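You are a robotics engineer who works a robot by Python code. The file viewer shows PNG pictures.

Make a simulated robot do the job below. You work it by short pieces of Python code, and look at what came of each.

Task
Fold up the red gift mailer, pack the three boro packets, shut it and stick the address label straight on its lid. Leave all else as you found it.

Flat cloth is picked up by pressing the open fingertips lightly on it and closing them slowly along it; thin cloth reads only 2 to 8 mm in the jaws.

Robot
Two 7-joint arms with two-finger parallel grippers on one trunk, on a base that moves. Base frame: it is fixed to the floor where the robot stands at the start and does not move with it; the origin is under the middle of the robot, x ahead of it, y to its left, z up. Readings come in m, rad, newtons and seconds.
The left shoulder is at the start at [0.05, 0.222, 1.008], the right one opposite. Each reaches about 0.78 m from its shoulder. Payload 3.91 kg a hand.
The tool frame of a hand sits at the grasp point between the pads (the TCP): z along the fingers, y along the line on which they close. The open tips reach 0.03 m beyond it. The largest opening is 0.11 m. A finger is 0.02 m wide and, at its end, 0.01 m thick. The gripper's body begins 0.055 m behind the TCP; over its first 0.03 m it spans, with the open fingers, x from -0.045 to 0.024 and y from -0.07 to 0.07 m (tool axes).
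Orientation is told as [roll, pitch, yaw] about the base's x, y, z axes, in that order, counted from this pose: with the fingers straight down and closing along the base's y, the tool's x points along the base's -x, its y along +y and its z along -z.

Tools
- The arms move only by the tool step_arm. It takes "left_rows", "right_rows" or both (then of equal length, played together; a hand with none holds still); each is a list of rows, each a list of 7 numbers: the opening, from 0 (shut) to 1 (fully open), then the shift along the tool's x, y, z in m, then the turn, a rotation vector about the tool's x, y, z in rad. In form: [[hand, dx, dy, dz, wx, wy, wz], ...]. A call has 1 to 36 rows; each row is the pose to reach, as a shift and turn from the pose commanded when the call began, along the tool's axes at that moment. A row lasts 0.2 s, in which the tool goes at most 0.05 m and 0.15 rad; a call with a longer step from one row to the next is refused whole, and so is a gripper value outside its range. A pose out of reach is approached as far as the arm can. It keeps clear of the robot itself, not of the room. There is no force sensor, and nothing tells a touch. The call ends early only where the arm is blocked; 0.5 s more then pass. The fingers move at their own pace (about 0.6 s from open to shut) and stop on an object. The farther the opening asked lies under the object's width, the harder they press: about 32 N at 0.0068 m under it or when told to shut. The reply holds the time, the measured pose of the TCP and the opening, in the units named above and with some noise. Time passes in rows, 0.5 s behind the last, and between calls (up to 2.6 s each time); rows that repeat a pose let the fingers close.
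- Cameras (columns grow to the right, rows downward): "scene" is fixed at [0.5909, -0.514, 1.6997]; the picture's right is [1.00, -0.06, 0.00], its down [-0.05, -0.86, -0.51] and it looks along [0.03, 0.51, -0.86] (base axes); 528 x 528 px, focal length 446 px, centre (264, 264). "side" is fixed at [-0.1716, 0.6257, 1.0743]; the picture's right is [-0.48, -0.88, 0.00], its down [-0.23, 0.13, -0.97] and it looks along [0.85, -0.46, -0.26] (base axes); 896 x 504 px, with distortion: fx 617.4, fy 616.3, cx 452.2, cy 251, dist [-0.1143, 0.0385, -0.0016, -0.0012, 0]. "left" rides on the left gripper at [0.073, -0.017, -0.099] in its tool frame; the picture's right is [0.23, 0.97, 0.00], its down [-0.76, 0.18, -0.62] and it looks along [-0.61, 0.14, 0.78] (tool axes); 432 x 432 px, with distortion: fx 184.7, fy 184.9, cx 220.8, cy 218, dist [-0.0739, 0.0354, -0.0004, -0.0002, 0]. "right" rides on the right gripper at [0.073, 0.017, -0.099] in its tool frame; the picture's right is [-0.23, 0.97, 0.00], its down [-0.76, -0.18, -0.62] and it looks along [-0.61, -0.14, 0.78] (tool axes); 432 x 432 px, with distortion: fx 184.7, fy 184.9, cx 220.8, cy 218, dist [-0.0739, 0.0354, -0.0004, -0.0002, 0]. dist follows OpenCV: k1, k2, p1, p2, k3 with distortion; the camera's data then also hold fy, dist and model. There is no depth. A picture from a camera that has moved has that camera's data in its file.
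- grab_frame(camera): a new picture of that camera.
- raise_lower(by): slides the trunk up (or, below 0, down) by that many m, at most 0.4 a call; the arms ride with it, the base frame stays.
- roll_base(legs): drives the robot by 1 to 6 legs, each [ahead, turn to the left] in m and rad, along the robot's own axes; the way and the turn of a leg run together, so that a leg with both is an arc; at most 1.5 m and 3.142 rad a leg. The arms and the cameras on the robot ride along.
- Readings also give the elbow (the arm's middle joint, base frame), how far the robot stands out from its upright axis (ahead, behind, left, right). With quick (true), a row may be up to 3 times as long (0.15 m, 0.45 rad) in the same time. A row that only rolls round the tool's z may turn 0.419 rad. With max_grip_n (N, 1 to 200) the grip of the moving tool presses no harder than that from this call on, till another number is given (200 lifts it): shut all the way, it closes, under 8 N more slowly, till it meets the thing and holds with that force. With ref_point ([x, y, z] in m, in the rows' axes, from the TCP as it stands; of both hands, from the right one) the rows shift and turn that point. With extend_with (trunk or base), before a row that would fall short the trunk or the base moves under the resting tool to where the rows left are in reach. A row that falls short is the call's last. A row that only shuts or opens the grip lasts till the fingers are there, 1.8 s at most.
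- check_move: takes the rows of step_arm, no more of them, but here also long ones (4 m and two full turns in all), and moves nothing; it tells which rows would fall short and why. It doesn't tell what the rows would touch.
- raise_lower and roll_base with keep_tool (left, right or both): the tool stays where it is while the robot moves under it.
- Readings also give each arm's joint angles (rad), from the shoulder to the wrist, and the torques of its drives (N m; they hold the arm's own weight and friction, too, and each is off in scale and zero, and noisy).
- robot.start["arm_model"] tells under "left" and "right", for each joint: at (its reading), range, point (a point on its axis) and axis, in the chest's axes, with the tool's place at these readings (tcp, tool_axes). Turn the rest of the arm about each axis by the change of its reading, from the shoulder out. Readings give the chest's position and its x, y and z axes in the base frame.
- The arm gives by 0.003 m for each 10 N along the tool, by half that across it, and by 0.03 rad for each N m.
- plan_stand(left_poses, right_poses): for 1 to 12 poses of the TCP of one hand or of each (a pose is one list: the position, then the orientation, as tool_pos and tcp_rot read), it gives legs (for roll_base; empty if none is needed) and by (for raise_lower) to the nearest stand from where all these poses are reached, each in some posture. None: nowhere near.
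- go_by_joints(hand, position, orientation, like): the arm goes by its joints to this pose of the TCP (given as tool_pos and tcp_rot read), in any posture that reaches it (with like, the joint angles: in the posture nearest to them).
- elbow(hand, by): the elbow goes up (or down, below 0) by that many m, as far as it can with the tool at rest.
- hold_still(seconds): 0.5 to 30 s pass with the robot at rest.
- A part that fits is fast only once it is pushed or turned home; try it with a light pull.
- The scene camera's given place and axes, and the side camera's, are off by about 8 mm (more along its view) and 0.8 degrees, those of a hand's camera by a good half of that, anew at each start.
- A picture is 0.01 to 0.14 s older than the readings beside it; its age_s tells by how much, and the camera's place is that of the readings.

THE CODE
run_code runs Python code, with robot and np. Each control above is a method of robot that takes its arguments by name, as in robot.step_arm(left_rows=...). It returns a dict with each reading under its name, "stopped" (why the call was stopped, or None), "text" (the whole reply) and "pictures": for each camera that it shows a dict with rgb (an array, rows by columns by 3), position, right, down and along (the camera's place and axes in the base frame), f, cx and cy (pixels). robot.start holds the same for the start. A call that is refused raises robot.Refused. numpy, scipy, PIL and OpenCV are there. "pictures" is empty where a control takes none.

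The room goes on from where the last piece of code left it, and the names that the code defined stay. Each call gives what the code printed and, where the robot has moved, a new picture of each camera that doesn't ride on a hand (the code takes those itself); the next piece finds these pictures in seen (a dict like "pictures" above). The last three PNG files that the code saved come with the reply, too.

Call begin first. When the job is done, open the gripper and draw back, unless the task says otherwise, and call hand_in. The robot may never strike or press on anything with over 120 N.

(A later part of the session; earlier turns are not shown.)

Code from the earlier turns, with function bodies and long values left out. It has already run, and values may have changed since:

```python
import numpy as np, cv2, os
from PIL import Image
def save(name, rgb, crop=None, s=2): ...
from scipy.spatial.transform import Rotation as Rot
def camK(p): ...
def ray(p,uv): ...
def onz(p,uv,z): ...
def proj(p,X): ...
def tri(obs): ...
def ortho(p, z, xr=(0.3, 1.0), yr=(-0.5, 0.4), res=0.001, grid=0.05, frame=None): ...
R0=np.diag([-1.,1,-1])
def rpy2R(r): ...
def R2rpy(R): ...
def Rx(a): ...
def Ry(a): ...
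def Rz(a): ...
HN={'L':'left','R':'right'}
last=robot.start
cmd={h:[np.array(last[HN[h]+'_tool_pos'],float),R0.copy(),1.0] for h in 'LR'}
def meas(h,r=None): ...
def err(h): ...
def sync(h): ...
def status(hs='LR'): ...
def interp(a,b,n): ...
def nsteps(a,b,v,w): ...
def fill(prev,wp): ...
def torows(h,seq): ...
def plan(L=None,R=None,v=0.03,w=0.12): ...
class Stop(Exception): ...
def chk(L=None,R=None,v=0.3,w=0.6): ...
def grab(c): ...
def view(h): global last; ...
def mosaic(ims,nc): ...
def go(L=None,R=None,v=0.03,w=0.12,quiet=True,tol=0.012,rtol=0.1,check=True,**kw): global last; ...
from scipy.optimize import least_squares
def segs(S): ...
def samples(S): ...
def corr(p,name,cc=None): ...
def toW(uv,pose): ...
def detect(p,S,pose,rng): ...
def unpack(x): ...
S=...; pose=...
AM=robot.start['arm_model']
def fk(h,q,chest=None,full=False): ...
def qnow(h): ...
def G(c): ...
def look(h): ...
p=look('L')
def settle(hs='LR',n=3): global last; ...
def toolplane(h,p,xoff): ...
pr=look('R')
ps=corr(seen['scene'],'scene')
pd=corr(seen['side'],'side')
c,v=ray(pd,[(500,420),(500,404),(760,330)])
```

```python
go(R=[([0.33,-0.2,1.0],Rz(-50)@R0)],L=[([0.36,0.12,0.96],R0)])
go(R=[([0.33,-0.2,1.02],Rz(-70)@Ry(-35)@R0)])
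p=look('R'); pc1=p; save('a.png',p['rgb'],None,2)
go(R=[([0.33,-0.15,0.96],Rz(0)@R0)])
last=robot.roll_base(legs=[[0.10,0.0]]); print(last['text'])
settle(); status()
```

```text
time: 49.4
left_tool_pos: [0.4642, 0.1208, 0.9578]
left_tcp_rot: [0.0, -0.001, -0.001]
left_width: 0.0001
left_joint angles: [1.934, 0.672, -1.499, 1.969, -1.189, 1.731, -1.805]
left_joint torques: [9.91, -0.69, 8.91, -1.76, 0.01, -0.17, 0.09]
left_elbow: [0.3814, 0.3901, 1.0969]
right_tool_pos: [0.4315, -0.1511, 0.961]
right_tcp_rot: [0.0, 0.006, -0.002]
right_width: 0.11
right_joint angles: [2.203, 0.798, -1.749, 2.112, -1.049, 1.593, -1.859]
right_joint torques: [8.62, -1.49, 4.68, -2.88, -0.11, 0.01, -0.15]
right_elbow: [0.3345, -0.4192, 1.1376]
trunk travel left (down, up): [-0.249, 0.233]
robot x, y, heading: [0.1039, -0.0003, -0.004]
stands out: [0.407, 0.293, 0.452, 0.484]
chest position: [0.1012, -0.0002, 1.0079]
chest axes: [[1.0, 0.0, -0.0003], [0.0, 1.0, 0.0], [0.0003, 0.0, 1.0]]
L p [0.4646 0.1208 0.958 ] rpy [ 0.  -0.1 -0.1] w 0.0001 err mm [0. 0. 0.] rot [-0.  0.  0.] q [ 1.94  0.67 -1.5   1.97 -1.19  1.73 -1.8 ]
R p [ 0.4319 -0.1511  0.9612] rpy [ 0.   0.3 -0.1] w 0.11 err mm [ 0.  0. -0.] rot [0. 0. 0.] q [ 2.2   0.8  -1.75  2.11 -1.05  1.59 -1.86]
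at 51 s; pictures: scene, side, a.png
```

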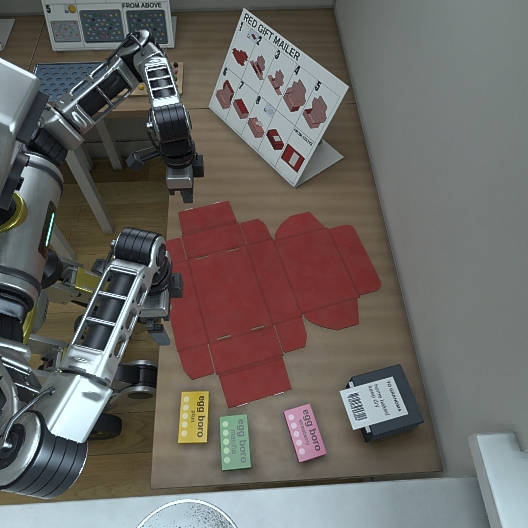

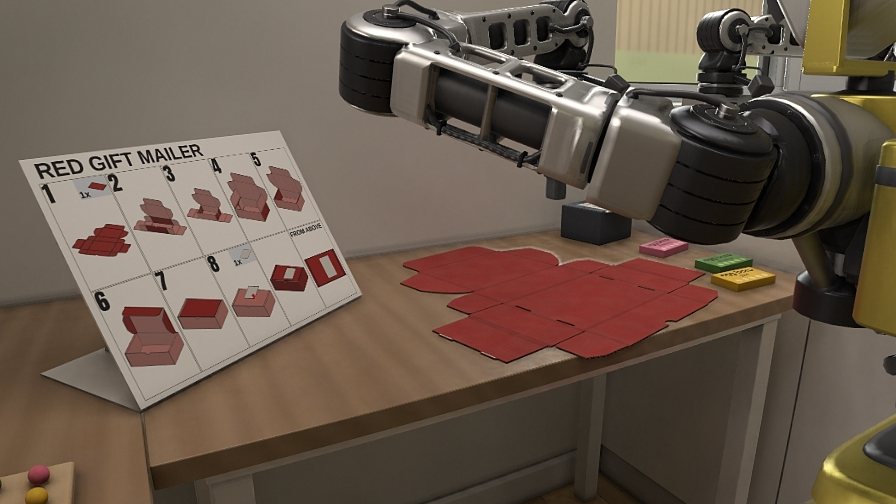

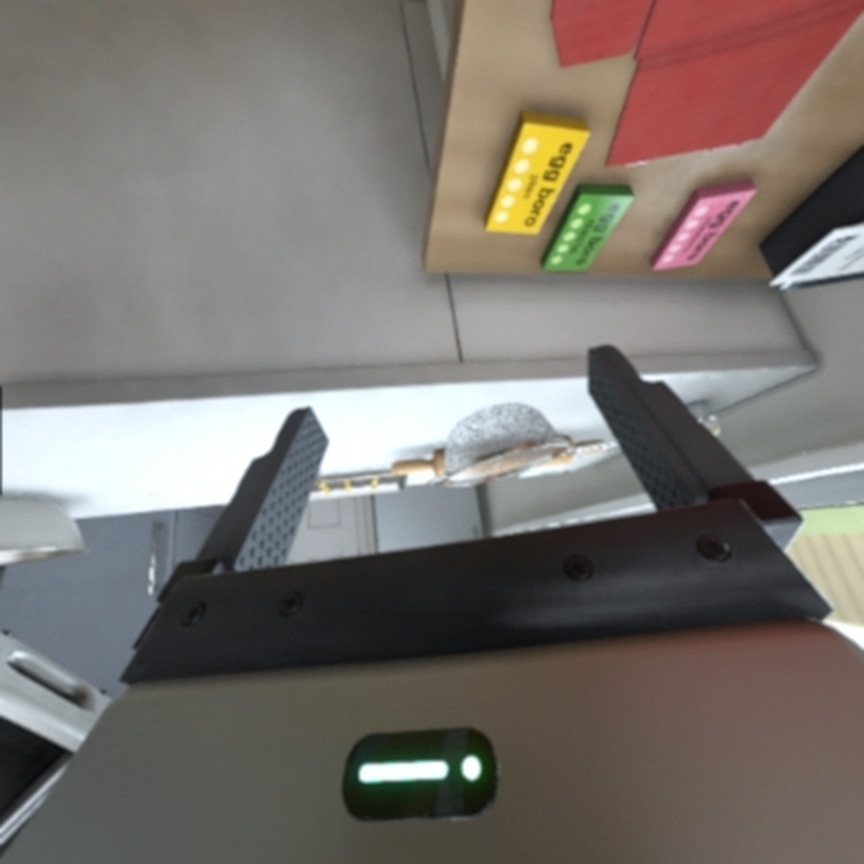

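```python
last=robot.raise_lower(by=0.05); settle(); status()
a_,b_,Hf,Hb,e_,el,lw,ld,td,tw,dw=[float(S[k]) for k in 'a b Hf Hb e el lw ld td tw dw'.split()]
s1,s2,inn=0.1925,0.199,0.2697
PAN={}
PAN['base']=(None,None,None,[(-a_,-b_),(-a_,b_),(a_,b_),(a_,-b_)])
PAN['F']=('base',(-a_,0),(-1,0),[(-a_,-e_),(-a_-Hf,-e_),(-a_-Hf,-0.01),(-a_-Hf+0.01,0),(-a_-Hf,0.01),(-a_-Hf,e_),(-a_,e_)])
PAN['B']=('base',(a_,0),(1,0),[(a_,-e_),(a_+Hb,-e_),(a_+Hb,e_),(a_,e_)])
PAN['lid']=('B',(a_+Hb,0),(1,0),[(a_+Hb,-lw),(ld,-lw),(ld,lw),(a_+Hb,lw)])
PAN['T']=('lid',(ld,0),(1,0),[(ld,-tw),(td-0.018,-tw),(td-0.005,-tw+0.005),(td,-tw+0.018),(td,tw-0.018),(td-0.005,tw-0.005),(td-0.018,tw),(ld,tw)])
for s,n in ((1,'l'),(-1,'r')):
    for sg,par in ((-1,'F'),(1,'B')):
        PAN['e'+par+n]=(par,(0,s*e_),(0,s),[(sg*(a_+0.003),s*e_),(sg*(a_+0.003),s*0.183),(sg*(a_+0.008),s*el),(sg*(a_+0.055),s*el),(sg*(a_+0.068),s*0.164),(sg*(a_+0.071),s*e_)])
    PAN['d'+n]=('lid',(0,s*lw),(0,s),[(0.153,s*lw),(0.160,s*0.128),(0.175,s*0.146),(0.195,s*0.161),(0.215,s*dw),(0.27,s*dw),(0.292,s*lw)])
    PAN['S'+n]=('base',(0,s*b_),(0,s),[(-a_,s*b_),(-a_,s*s1),(a_,s*s1),(a_,s*b_)])
    PAN['M'+n]=('S'+n,(0,s*s1),(0,s),[(-0.0735,s*s1),(-0.0735,s*s2),(0.0735,s*s2),(0.0735,s*s1)])
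    PAN['I'+n]=('M'+n,(0,s*s2),(0,s),[(-0.0735,s*s2),(-0.071,s*inn),(0.071,s*inn),(0.0735,s*s2)])
ANG={k:0. for k in PAN if k!='base'}
BP=np.array([pose[0],pose[1],np.degrees(pose[2])]); ZB=0.7412
def panelT(k,ang,bp):
    if k=='base':
        T=np.eye(4);T[:3,:3]=Rz(bp[2]);T[:3,3]=[bp[0],bp[1],ZB];return T
    par,pt,dr,_=PAN[k]
    ax=np.cross([dr[0],dr[1],0],[0,0,1]); Rr=Rot.from_rotvec(ax*np.radians(ang[k])).as_matrix()
    pt=np.array([pt[0],pt[1],0]);T=np.eye(4);T[:3,:3]=Rr;T[:3,3]=pt-Rr@pt
    return panelT(par,ang,bp)@T
def PW(k,uv,ang=None,bp=None,n=0):
    T=panelT(k,ang or ANG,BP if bp is None else bp); uv=np.array(uv,float).reshape(-1,2)
    return np.c_[uv,np.full(len(uv),n)]@T[:3,:3].T+T[:3,3]
def overlay(p,ang=None,bp=None,crop=None,s=2.,only=None,draw=True):
    im=Image.fromarray(p['rgb'].astype(np.uint8)); x0=y0=0
    if crop: im=im.crop(crop); x0,y0=crop[:2]
    im=np.array(im.resize((int(im.width*s),int(im.height*s)),Image.LANCZOS))
    if not draw: return im
    K,d,R,c=camK(p)
    for k in (only or PAN):
        W=PW(k,PAN[k][3],ang,bp)
        for i in range(len(W)):
            n=max(2,int(np.linalg.norm(W[i]-W[i-1])/0.004))
            L=np.linspace(W[i-1],W[i],n); C=(L-c)@R.T
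            ok=(C[:,2]>0.02)&(np.abs(C[:,:2]).max(1)<1.45*C[:,2])
            if ok.any():
                for q in proj(p,L[ok]): cv2.circle(im,(int(round((q[0]-x0+0.5)*s-0.5)),int(round((q[1]-y0+0.5)*s-0.5))),1,(0,255,255),-1)
    return im
def B2W(u,v,z=0): return Rz(BP[2])@np.array([u,v,z])+[BP[0],BP[1],ZB]
def W2B(p): return (np.array(p)-[BP[0],BP[1],ZB])@Rz(BP[2])
def BR(M=np.eye(3)): return Rz(BP[2])@M@R0
def tip2tcp(pt,R,off=(0,0,0.03)): return np.array(pt)-R@np.array(off)
save('a.png',mosaic([overlay(look('L'),crop=(0,0,432,290)),overlay(look('R'),crop=(0,0,432,290))],2),None,1)
```

```text
L p [0.4642 0.1215 1.0083] rpy [ 0.  -0.1 -0.1] w 0.0001 err mm [ 0.  0. -0.] rot [-0.  0.  0.] q [ 1.94  0.67 -1.5   1.97 -1.18  1.73 -1.81]
R p [ 0.4328 -0.1507  1.0111] rpy [ 0.   0.3 -0.1] w 0.11 err mm [-0.  0.  0.] rot [0. 0. 0.] q [ 2.21  0.8  -1.75  2.11 -1.04  1.59 -1.86]
at 54 s; pictures: scene, side, a.png
```

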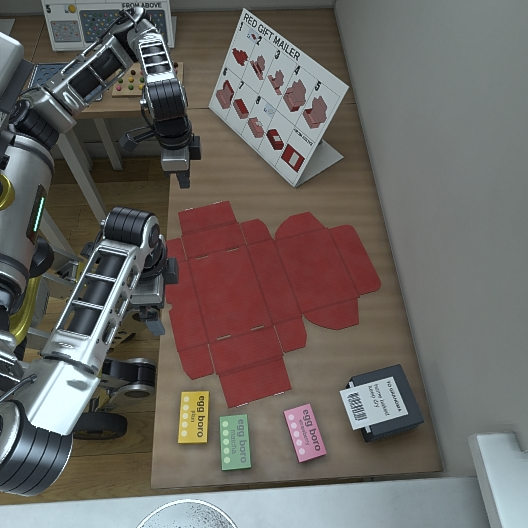

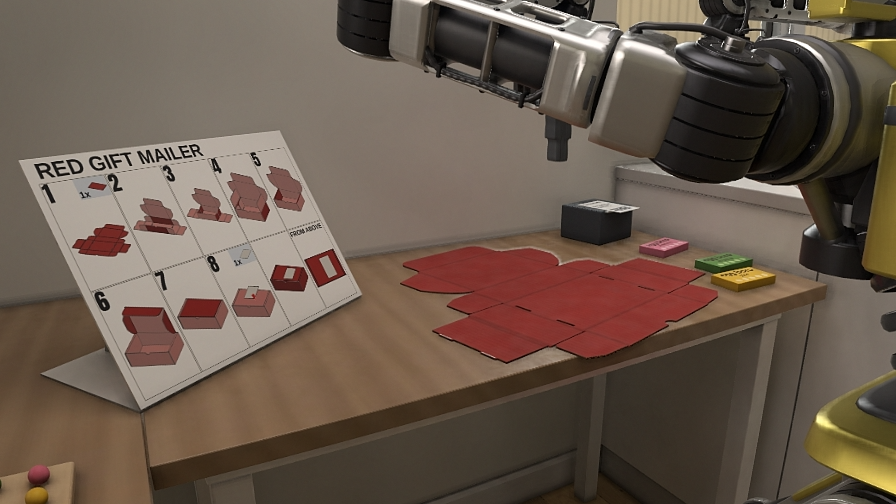

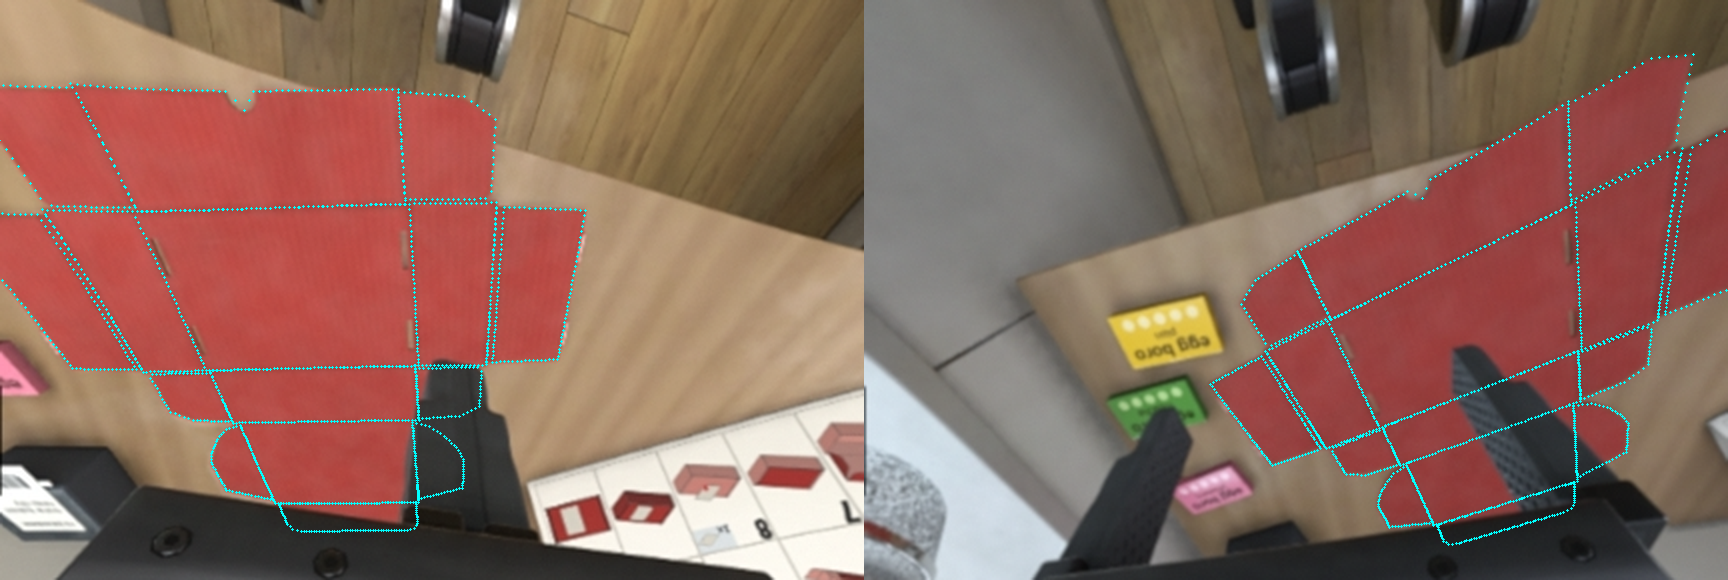

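```python
def touch(h,d,step=0.001,n=20,thr=0.0012,verbose=True):
    d=np.array(d,float); d/=np.linalg.norm(d); e0=err(h)[0]@d; log=[]
    for i in range(n):
        go(**{h:[(cmd[h][0]+d*step,)]},check=False)
        e=err(h)[0]@d-e0; log.append((round(float(meas(h)[0]@d),4),round(float(e*1000),1)))
        if e<-thr: break
    if verbose: print(log)
    return meas(h)[0]
Rr=BR()
go(R=[(tip2tcp(B2W(0.04,-0.06,0.05),Rr),Rr,0.6)],L=[([0.42,0.16,0.9],BR())],quiet=False)
settle()
go(R=[(tip2tcp(B2W(0.04,-0.06,0.008),Rr),Rr,0.6)],quiet=False)
tq0=np.array(last['right_joint torques'])
touch('R',[0,0,-1],thr=0.002); status('R'); print(last['right_elbow'], np.array(last['right_joint torques'])-tq0)
```

```text
L p [0.4195 0.1608 0.9007] rpy [ 0.3 -0.2 13.6] w 0.0001 err mm [-0.5  0.8  0.7] rot [ 0.007 -0.002  0.   ] q [ 1.78  0.88 -1.66  2.3  -1.42  1.54 -1.5 ]
R p [ 0.5913 -0.0644  0.823 ] rpy [-0.1  0.2 13.8] w 0.0659 err mm [-1.7 -2.8  1.8] rot [-0.003  0.003  0.003] q [ 1.71  0.32 -1.92  1.42 -1.39  1.3  -2.32]
R p [ 0.5951 -0.059   0.779 ] rpy [-0.1  0.1 13.7] w 0.0659 err mm [ 2.1  2.6 -0.2] rot [-0.001  0.001  0.001] q [ 1.62  0.28 -1.95  1.36 -1.44  1.23 -2.33]
[(-0.7767, 1.3), (-0.7768, 0.2), (-0.7773, -1.3), (-0.7746, 0.4), (-0.7731, 0.9), (-0.7728, 0.2), (-0.7728, -0.8), (-0.7728, -1.8), (-0.7727, -2.7)]
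R p [ 0.5949 -0.058   0.7727] rpy [-0.  -0.1 13.7] w 0.0658 err mm [1.9 3.6 2.5] rot [ 0.    -0.001  0.001] q [ 1.61  0.27 -1.95  1.36 -1.45  1.22 -2.33]
[0.4424, -0.2835, 1.0601] [-4.3  -0.31 -1.92 -0.5  -0.28 -0.48 -0.06]
at 62 s; pictures: scene, side
```

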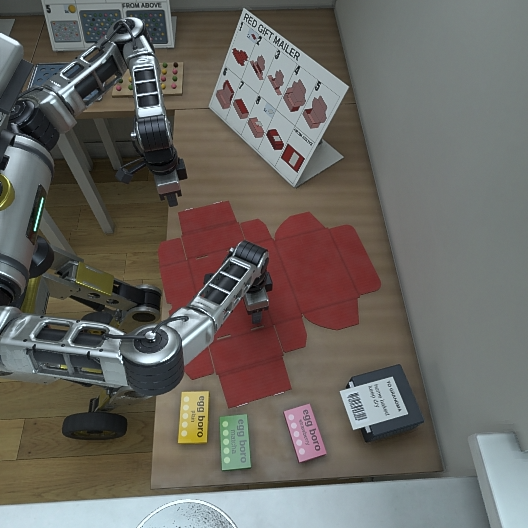

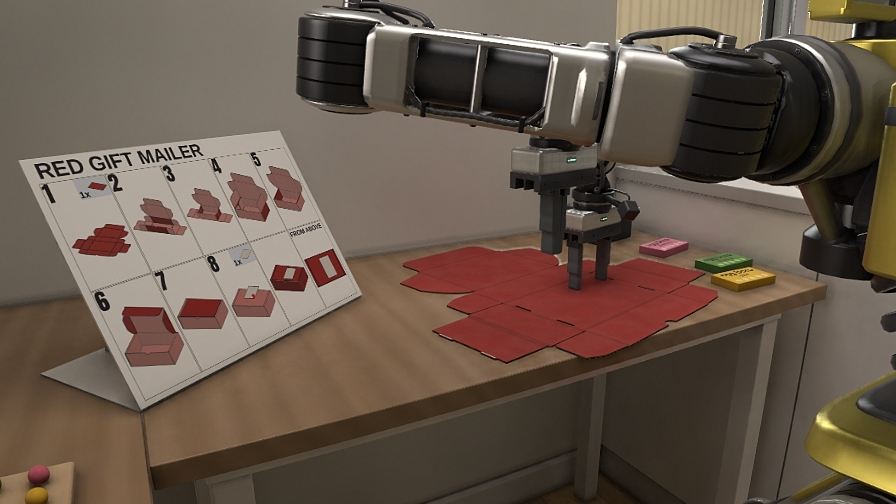

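```python
cmd['R'][0]+=np.array([0.0019,0.003,-0.0015])
ZT=0.0316  # tip beyond the TCP as found by touch
def T2(u,v,z,R,off=(0,0)): return B2W(u,v,z)-R@np.array([off[0],off[1],ZT])
Rl=BR()
go(L=[(T2(-0.17,0.085,0.04,Rl),Rl,0)],quiet=False)
go(L=[(T2(-0.165,0.085,-0.0015,Rl),Rl,0)],v=0.015,quiet=False)
print(W2B(meas('L')[0]))
save('a.png',mosaic([overlay(look('L'),crop=(60,0,400,290),s=2.4),overlay(look('R'),crop=(92,0,432,290),s=2.4)],2),None,1)
```

```text
L p [0.3571 0.0293 0.8138] rpy [ 0.   0.  13.6] w 0.0001 err mm [ 2.3 -0.5  1. ] rot [0. 0. 0.] q [ 1.55  0.33 -1.79  2.26 -1.73  1.41 -0.96]
L p [0.3593 0.0289 0.7705] rpy [-0.1  0.1 13.6] w 0.0001 err mm [-0.3 -2.1 -0.8] rot [-0.002  0.001 -0.001] q [ 1.47  0.33 -1.88  2.2  -1.86  1.35 -0.98]
[-0.1658  0.0831  0.0293]
at 65 s; pictures: scene, side, a.png
```

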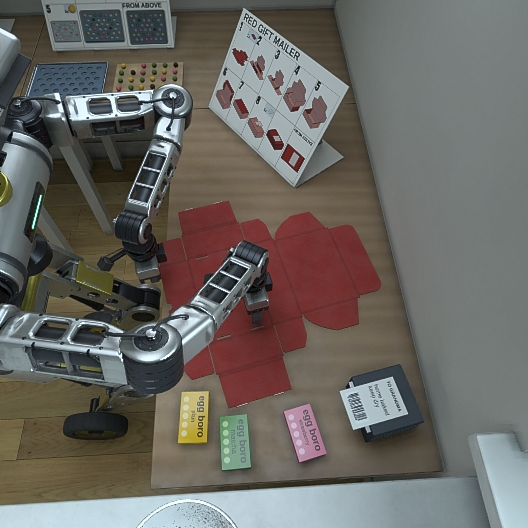

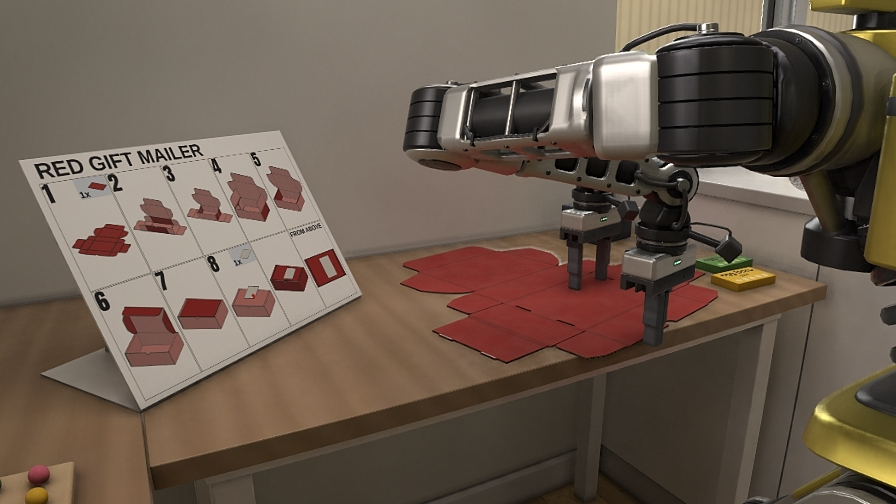

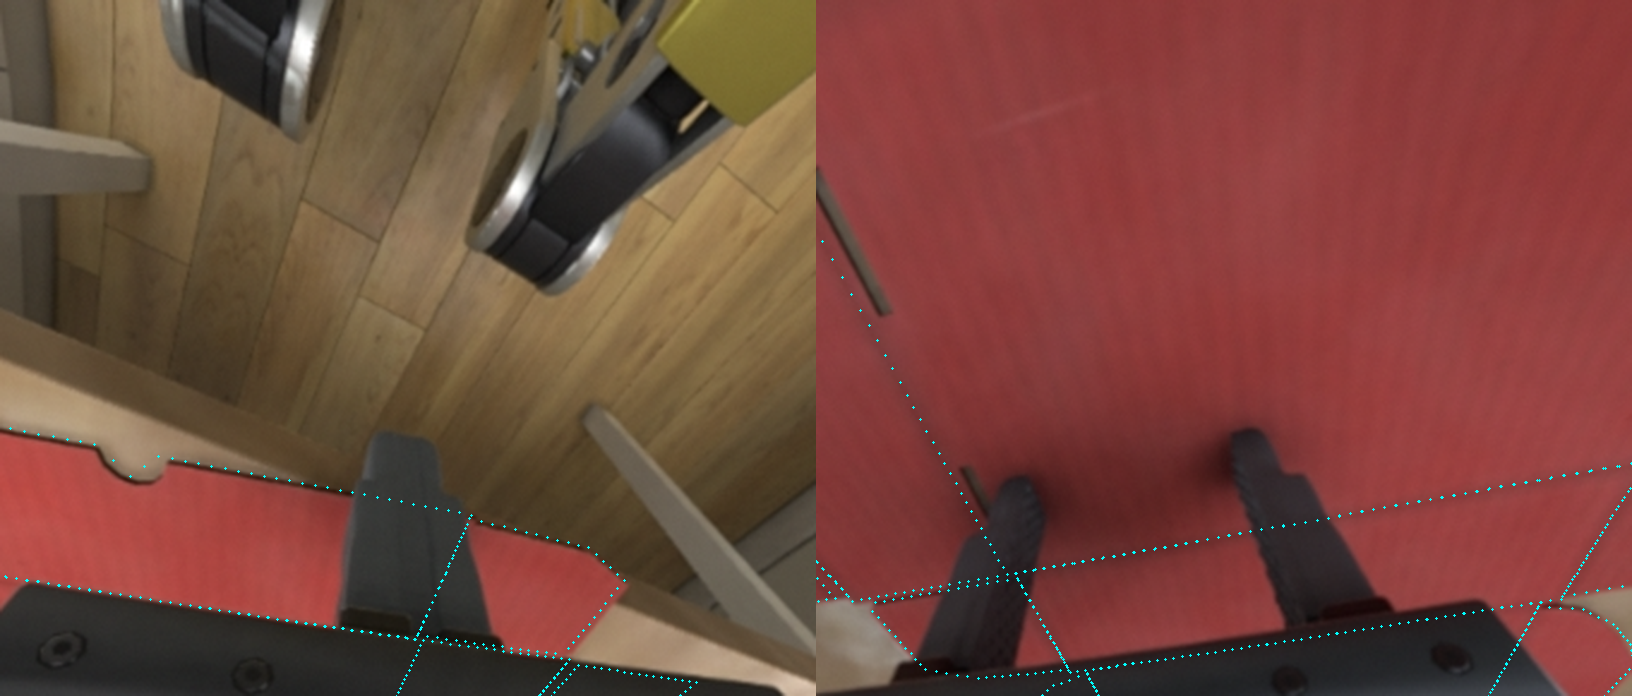

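```python
def jac(h):
    p,Rt,pts,axs=fk(h,qnow(h),full=True)
    return np.array([np.r_[np.cross(axs[i],p-pts[i]),axs[i]] for i in range(7)]).T
def tq(h): return np.array(last[HN[h]+'_joint torques'])
def force(h,t0):
    # force that the tool puts on the world, from the change of the torques
    return np.linalg.lstsq(jac(h)[:3].T,tq(h)-t0,rcond=None)[0]
t0=tq('L'); r0=tq('R')
for u in np.arange(-0.163,-0.1559,0.001):
    go(L=[(T2(u,0.085,-0.0015,Rl),)],check=False)
    print(round(u,4),W2B(meas('L')[0]),'F',(force('L',t0)@Rz(BP[2])).round(1),'R',W2B(meas('R')[0]),(force('R',r0)@Rz(BP[2])).round(1))
save('a.png',mosaic([overlay(look('L'),crop=(60,0,400,290),s=2.4),overlay(look('R'),crop=(92,0,432,290),s=2.4)],2),None,1)
```

```text
-0.163 [-0.1635  0.0837  0.0303] F [0.9 0.  1. ] R [ 0.0427 -0.0568  0.0315] [-0.5 -0.4  0.8]
-0.162 [-0.1622  0.0832  0.0288] F [ 0.3  0.3 -1.6] R [ 0.0427 -0.0568  0.0315] [-0.8 -0.3  1. ]
-0.161 [-0.1609  0.0836  0.0289] F [0.4 1.2 2.6] R [ 0.0427 -0.0568  0.0315] [-0.4 -0.2  0.8]
-0.16 [-0.1601  0.0834  0.0314] F [-0.1  1.4  2.4] R [ 0.0427 -0.0568  0.0315] [-0.4 -0.2  0.6]
-0.159 [-0.1591  0.084   0.0312] F [ 0.5 -0.2 -2. ] R [ 0.0427 -0.0568  0.0315] [-0.7 -0.4  0.9]
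-0.158 [-0.16    0.0842  0.0315] F [1.8 1.4 2.6] R [ 0.0427 -0.0567  0.0316] [-1.  -0.6  1.1]
-0.157 [-0.1583  0.0845  0.0308] F [ 2.7 -0.6 -0.7] R [ 0.0429 -0.0567  0.0316] [-4.9 -2.5  2.5]
-0.156 [-0.1571  0.084   0.0297] F [ 3.2 -0.3  1.5] R [ 0.0429 -0.0568  0.0316] [-3.8 -1.8  1.3]
at 70 s; pictures: scene, side, a.png
```

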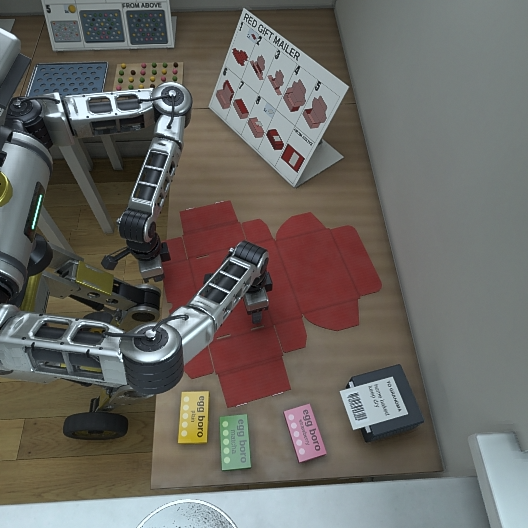

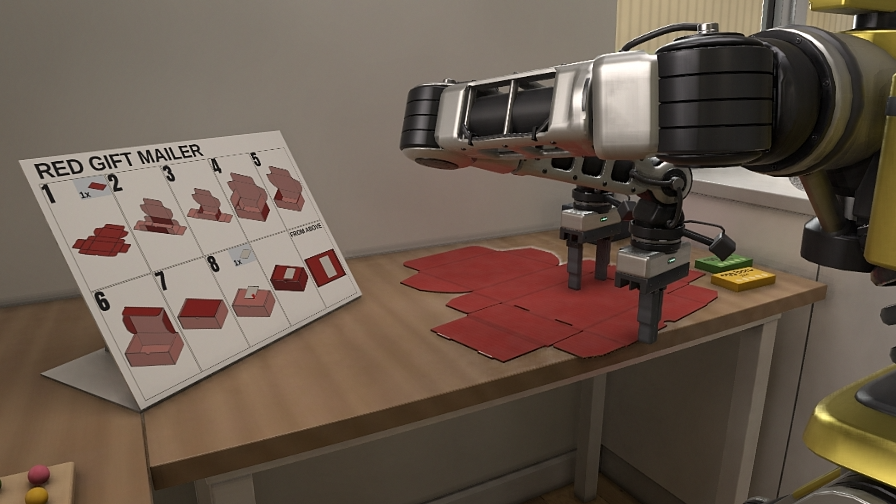

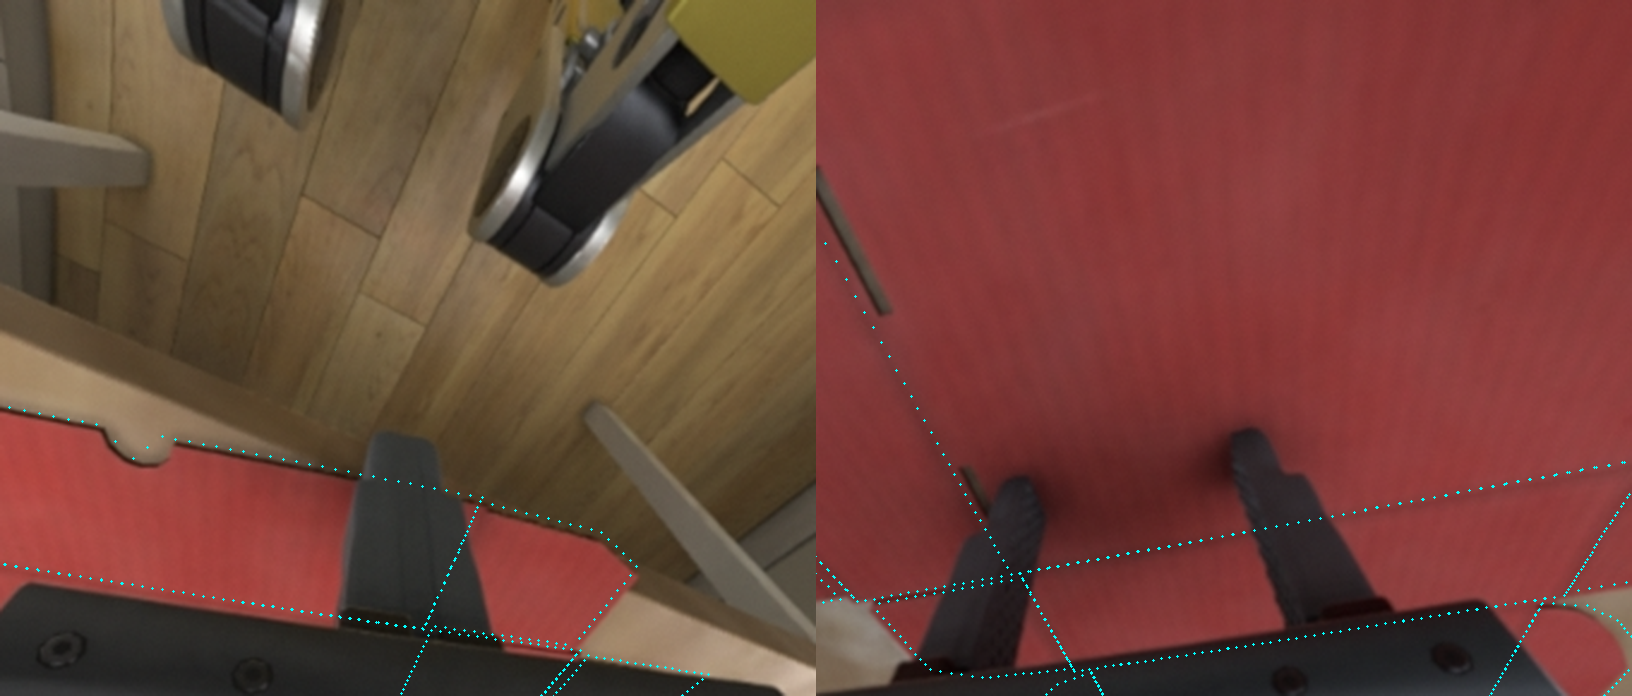

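```python
def arcF(th,pre=0.0035,v=0.085,dz=-0.0015):
    t=np.radians(th); return T2(-a_-Hf*np.cos(t)-0.0108+0.0005+pre,v,dz+Hf*np.sin(t),Rl)
for ths in ([2,4,6,8,10],[13,16,20],[23,26,30]):
    go(L=[(arcF(t),) for t in ths],check=False)
    print(ths[-1],W2B(meas('L')[0]),'F',(force('L',t0)@Rz(BP[2])).round(1),'R',(force('R',r0)@Rz(BP[2])).round(1))
ANG['F']=30
save('a.png',mosaic([overlay(look('L'),crop=(60,0,400,290),s=2.4),overlay(G('side'),crop=(380,170,780,400),s=2.4)],2),None,1)
```

```text
10 [-0.1545  0.0856  0.0425] F [1.  0.4 0.9] R [-3.8 -1.8  1.5]
20 [-0.1518  0.0846  0.055 ] F [0.5 0.9 1.3] R [-4.5 -2.1  2. ]
30 [-0.1457  0.0846  0.0666] F [ 1.6 -0.3  0.8] R [-4.2 -1.9  1.8]
at 73 s; pictures: scene, side, a.png
```

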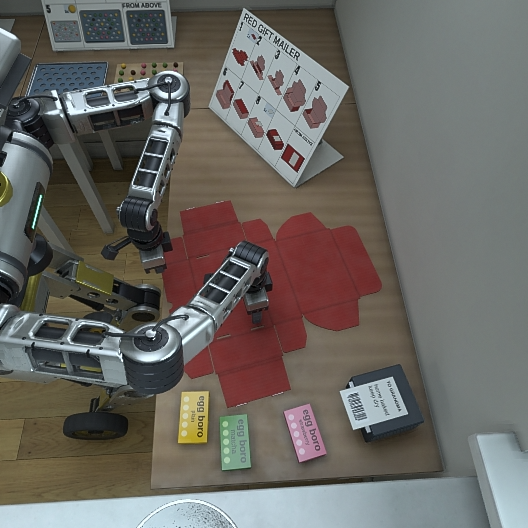

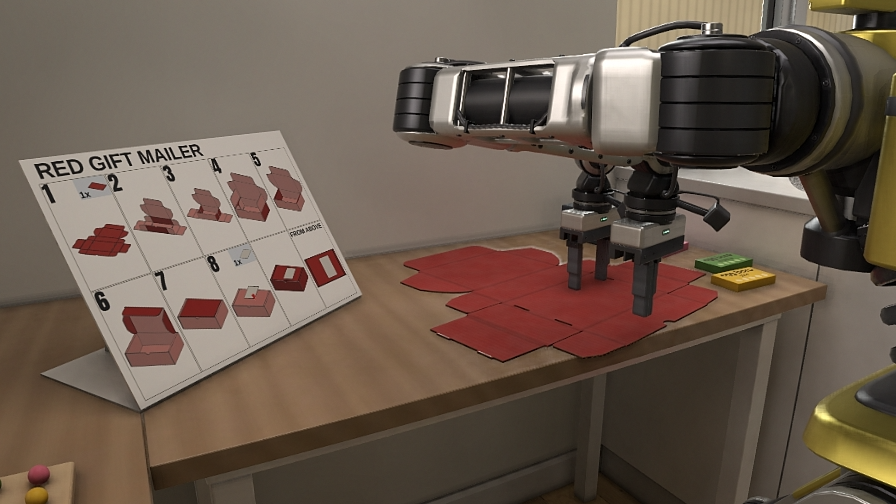

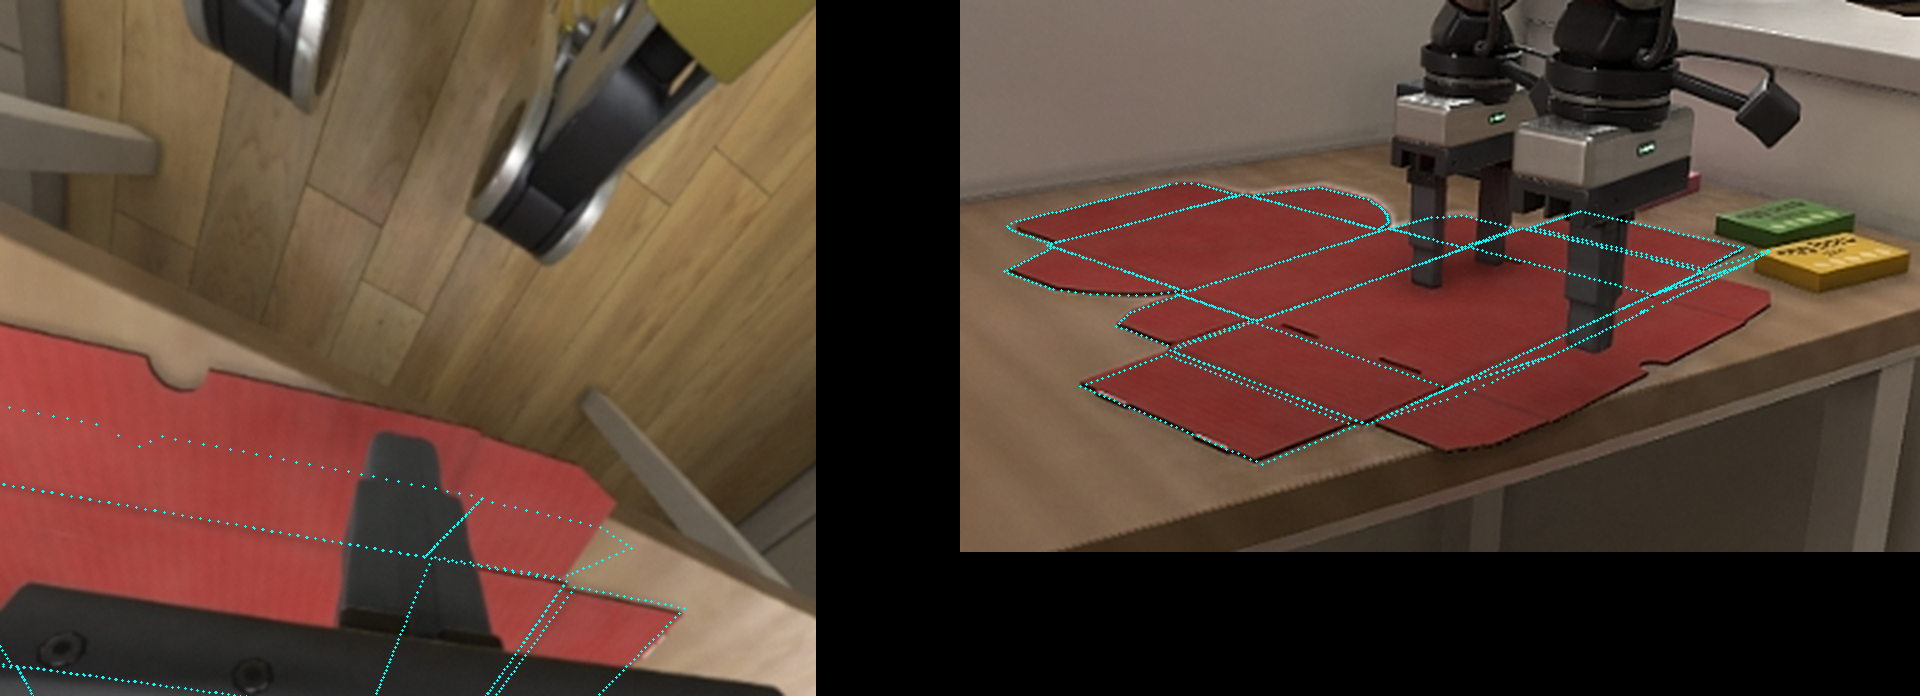

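```python
ANG['F']=0
go(L=[([0.36,0.10,0.86],),([0.40,0.22,0.90],R0)])
def fitflat(ps,rngs=(0.012,0.007)):
    global BP
    for rng in rngs:
        ps4=np.array([BP[0],BP[1],np.radians(BP[2]),ZB]); det=[detect(p,S,ps4,rng) for p in ps]; pts,ns,ty=samples(S)
        Ws=[onz(p,[d[1] for d in dd],ZB)[:,:2] for p,dd in zip(ps,det) if dd]; ii=np.concatenate([[d[0] for d in dd] for dd in det if dd]); W=np.concatenate(Ws)
        def res(x):
            uv=(W-x[:2])@Rz(x[2])[:2,:2]; return ((uv-pts[ii])*ns[ii]).sum(1)/0.001
        s=least_squares(res,BP,loss='soft_l1'); BP=s.x
    print('BP',BP,'n',len(ii),'med',np.median(np.abs(s.fun)).round(2))
fitflat([G('scene'),look('L'),G('side')])
def carry(h,bp0,bps):
    p0,Rh,g=cmd[h]; o=[]
    for bp in bps:
        D=Rz(bp[2]-bp0[2]); o.append((D@(p0-[bp0[0],bp0[1],0])+[bp[0],bp[1],0],D@Rh))
    return o
b0=BP.copy(); b1=np.array([0.535,0.035,b0[2]]); b2=np.array([0.50,0.035,0])
go(R=carry('R',b0,[b1]),v=0.01,quiet=False)
BP=b1; fitflat([G('scene'),look('L'),G('side')],(0.02,0.012,0.007))
save('a.png',overlay(G('scene'),crop=(130,170,450,490),s=3),None,1)
```

```text
BP [ 0.5412 -0.0121 12.8861] n 295 med 0.47
R p [ 0.5883 -0.0139  0.772 ] rpy [ 0.1  0.1 13.6] w 0.0658 err mm [-0.5 -2.3  3.3] rot [0.001 0.002 0.   ] q [ 1.56  0.15 -1.93  1.28 -1.48  1.23 -2.27]
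BP [  0.271    0.0464 102.6614] n 3 med 0.0
at 76 s; pictures: scene, side, a.png
```

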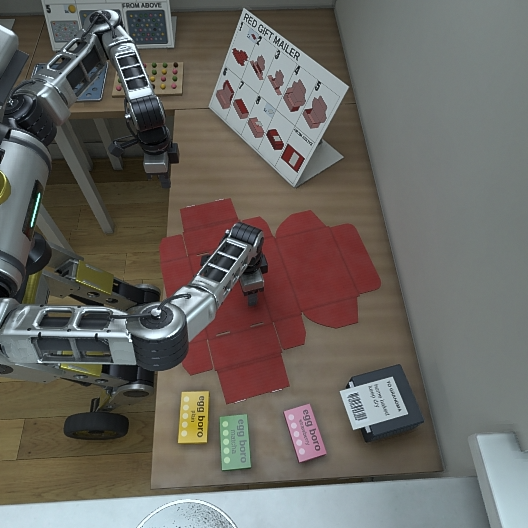

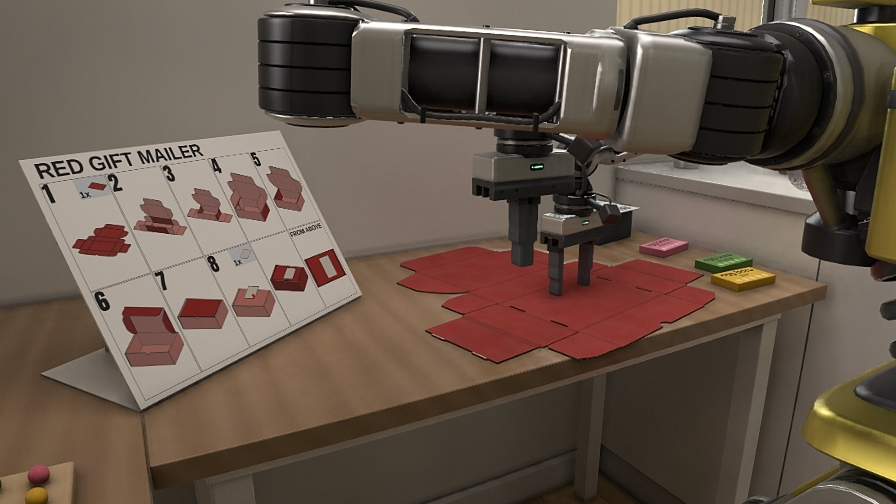

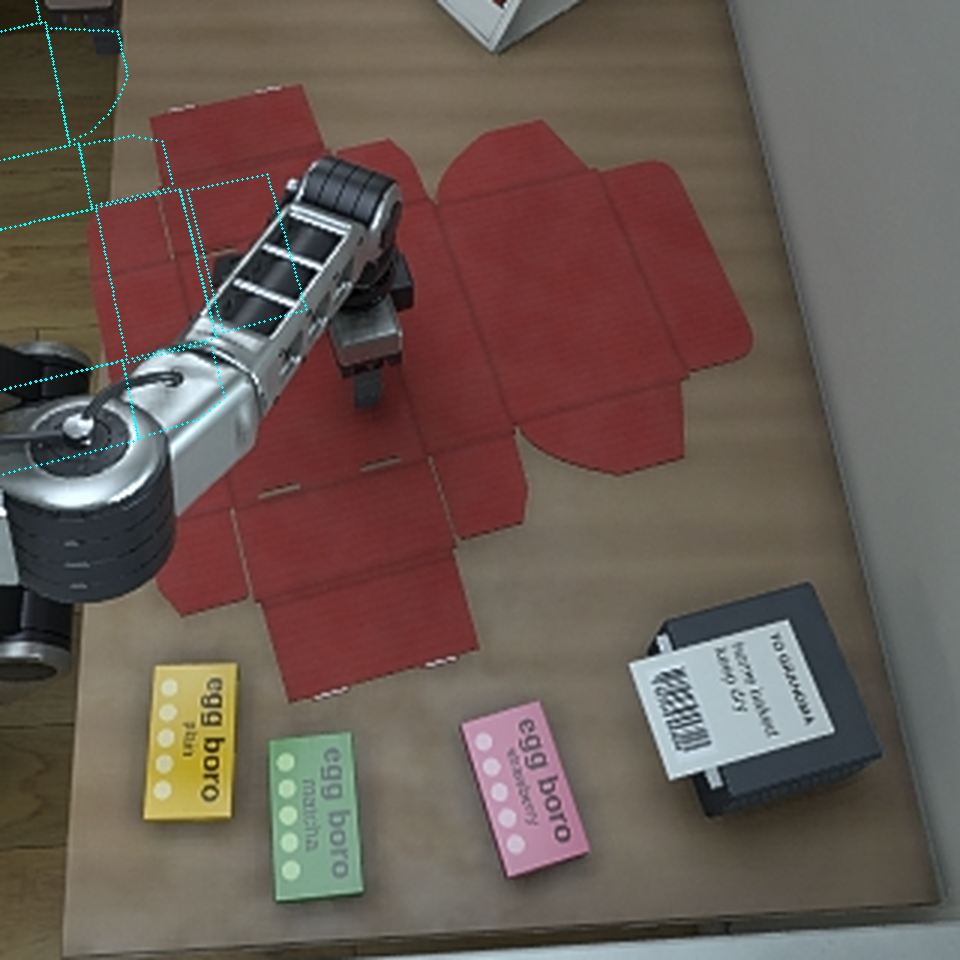

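```python
go(R=[(cmd['R'][0]+[0,0,0.06],None,0)])
BP=np.array([0.541,-0.004,12.9]); fitflat([G('scene'),look('L'),G('side')],(0.012,0.007))
Rb=BR()
cu,cv_=0.0735+0.016,0.1876+0.018
go(L=[(T2(cu,cv_,0.08,Rb),Rb,0),(T2(cu,cv_,0.01,Rb),)],R=[(T2(cu,-cv_,0.08,Rb),Rb,0),(T2(cu,-cv_,0.01,Rb),)],quiet=False)
print(last['left_elbow'],last['right_elbow'])
save('a.png',mosaic([overlay(look('L'),crop=(60,0,400,290),s=2.4),overlay(look('R'),crop=(60,0,400,290),s=2.4)],2),None,1)
```

```text
BP [ 0.5404 -0.0039 12.7033] n 295 med 0.49
L p [0.5828 0.2141 0.7816] rpy [-0.2  0.3 12.5] w 0.0001 err mm [ 0.3 -2.3 -1.2] rot [-0.005  0.005 -0.003] q [ 1.47  0.75 -1.75  1.57 -1.64  1.32 -2.08]
R p [ 0.6726 -0.1855  0.7839] rpy [ 0.3  0.1 12.7] w 0.0 err mm [-0.3 -0.7  1.1] rot [ 0.005  0.002 -0.001] q [ 1.54  0.41 -1.88  1.02 -1.42  1.28 -2.77]
[0.3835, 0.4091, 1.0437] [0.4372, -0.328, 1.0559]
at 79 s; pictures: scene, side, a.png
```

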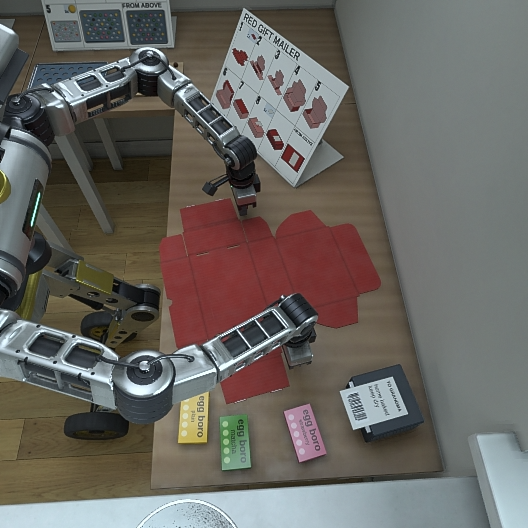

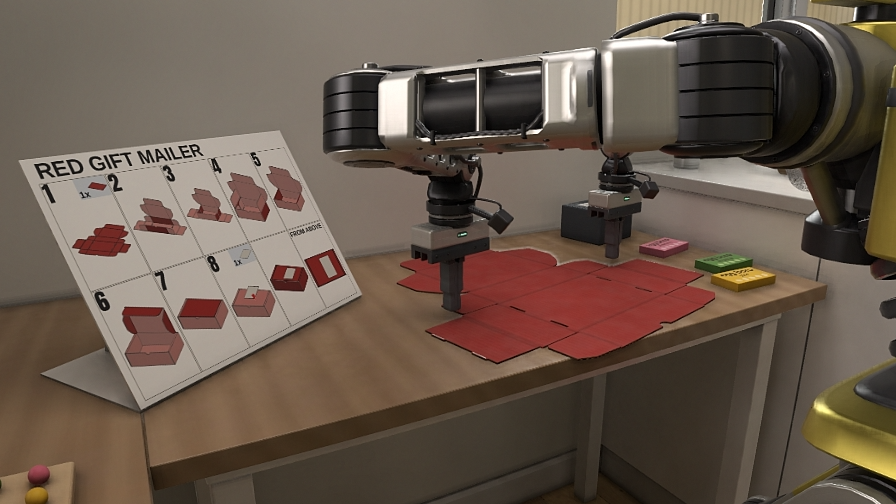

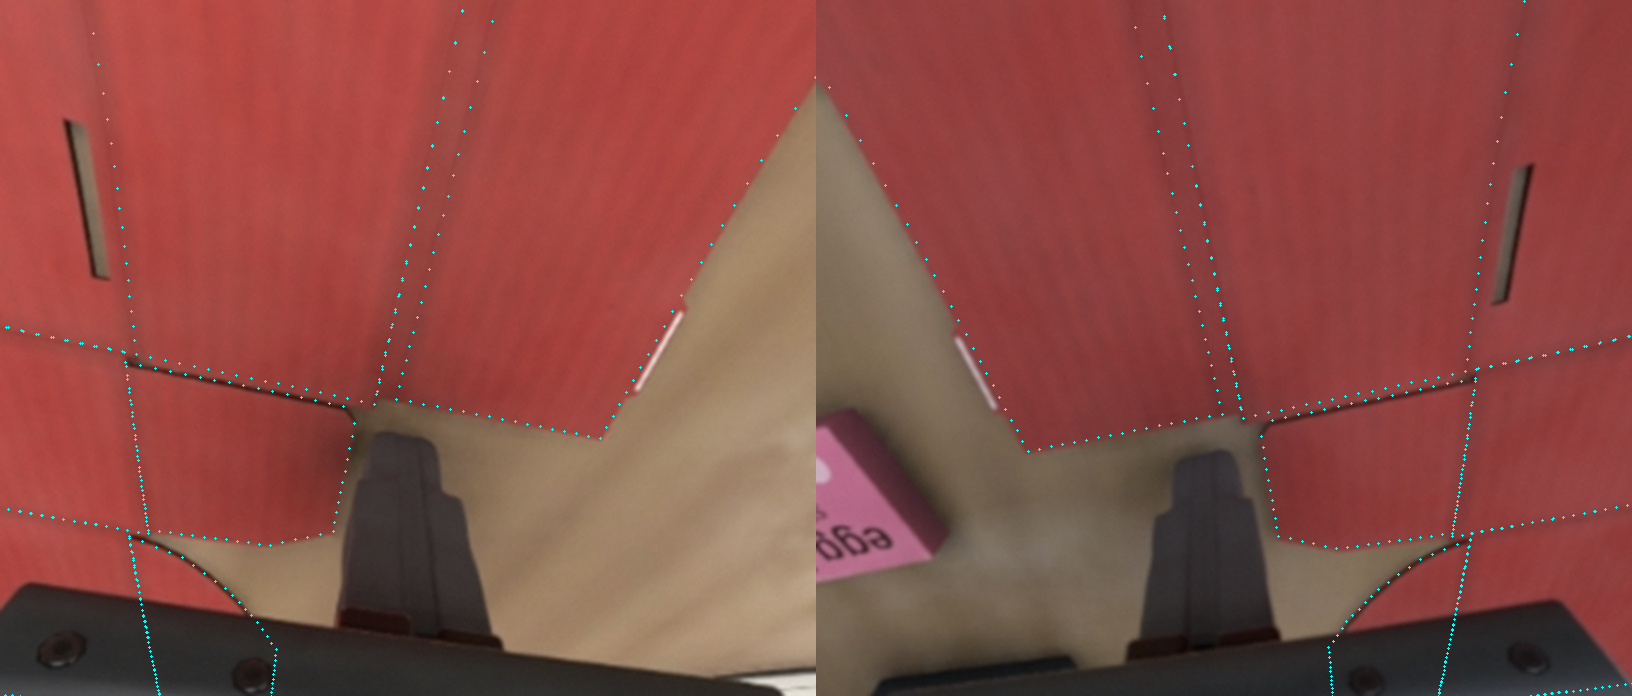

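```python
go(L=[(T2(cu,cv_,0.002,Rb),)],R=[(T2(cu,-cv_,0.002,Rb),)])
for z in (0,-0.001,-0.002,-0.003,-0.004):
    go(L=[(T2(cu,cv_,z,Rb),)],R=[(T2(cu,-cv_,z,Rb),)],check=False); print(z,meas('L')[0][2],meas('R')[0][2])
status()
```

```text
0 0.7727 0.7733
-0.001 0.7706 0.7723
-0.002 0.7701 0.7712
-0.003 0.7699 0.7698
-0.004 0.77 0.7697
L p [0.5837 0.2147 0.77  ] rpy [-0.3  0.3 12.5] w 0.0001 err mm [ 1.2 -1.7  1.2] rot [-0.007  0.005 -0.003] q [ 1.44  0.74 -1.75  1.56 -1.66  1.3  -2.09]
R p [ 0.6717 -0.1858  0.7697] rpy [ 0.3 -0.1 12.7] w 0.0 err mm [-1.2 -1.   0.9] rot [ 0.005  0.    -0.001] q [ 1.51  0.4  -1.89  1.01 -1.43  1.25 -2.78]
at 82 s; pictures: scene, side
```

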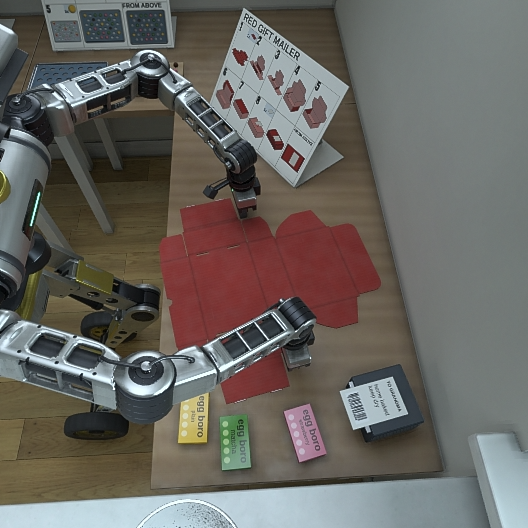

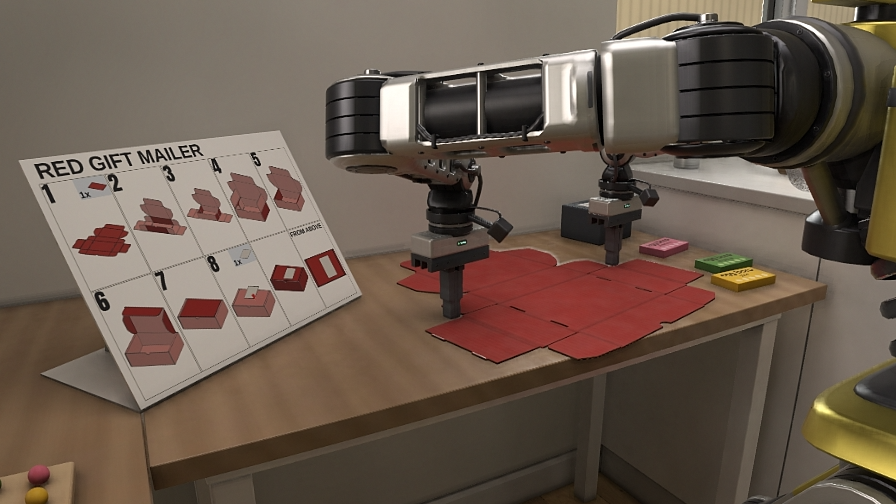

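```python
ZT=0.030
b0=BP.copy()
def atbp(bp,u,v,z):
    Rh=Rz(bp[2])@R0
    return (Rz(bp[2])@np.array([u,v,z])+[bp[0],bp[1],ZB+ZT],Rh)
path=[b0,np.array([0.535,0.035,b0[2]-1]),np.array([0.522,0.04,6]),np.array([0.50,0.04,0])]
go(L=[atbp(b,0.084,0.203,-0.0025) for b in path],R=[atbp(b,0.084,-0.198,-0.0025) for b in path],v=0.008,quiet=False)
BP=path[-1].copy()
go(L=[(cmd['L'][0]+[0.005,0.004,0],),(cmd['L'][0]+[0.005,0.004,0.12],)],R=[(cmd['R'][0]+[0.005,-0.004,0],),(cmd['R'][0]+[0.005,-0.004,0.12],)])
save('a.png',overlay(G('scene'),crop=(130,170,450,490),s=3),None,1)
fitflat([G('scene'),look('L'),look('R'),G('side')],(0.012,0.007))
```

```text
L p [0.5851 0.2454 0.7697] rpy [0.3 0.4 0.2] w 0.0001 err mm [1.1 2.4 1. ] rot [0.005 0.007 0.004] q [ 1.44  0.79 -1.76  1.54 -1.66  1.3  -2.37]
R p [ 0.5821 -0.1587  0.7699] rpy [ 0.1 -0.5  0.1] w 0.0 err mm [-1.9 -0.7  1.2] rot [ 0.002 -0.009  0.001] q [ 1.57  0.57 -1.96  1.54 -1.56  1.18 -2.17]
BP [0.4965 0.045  0.5724] n 399 med 0.51
at 88 s; pictures: scene, side, a.png
```

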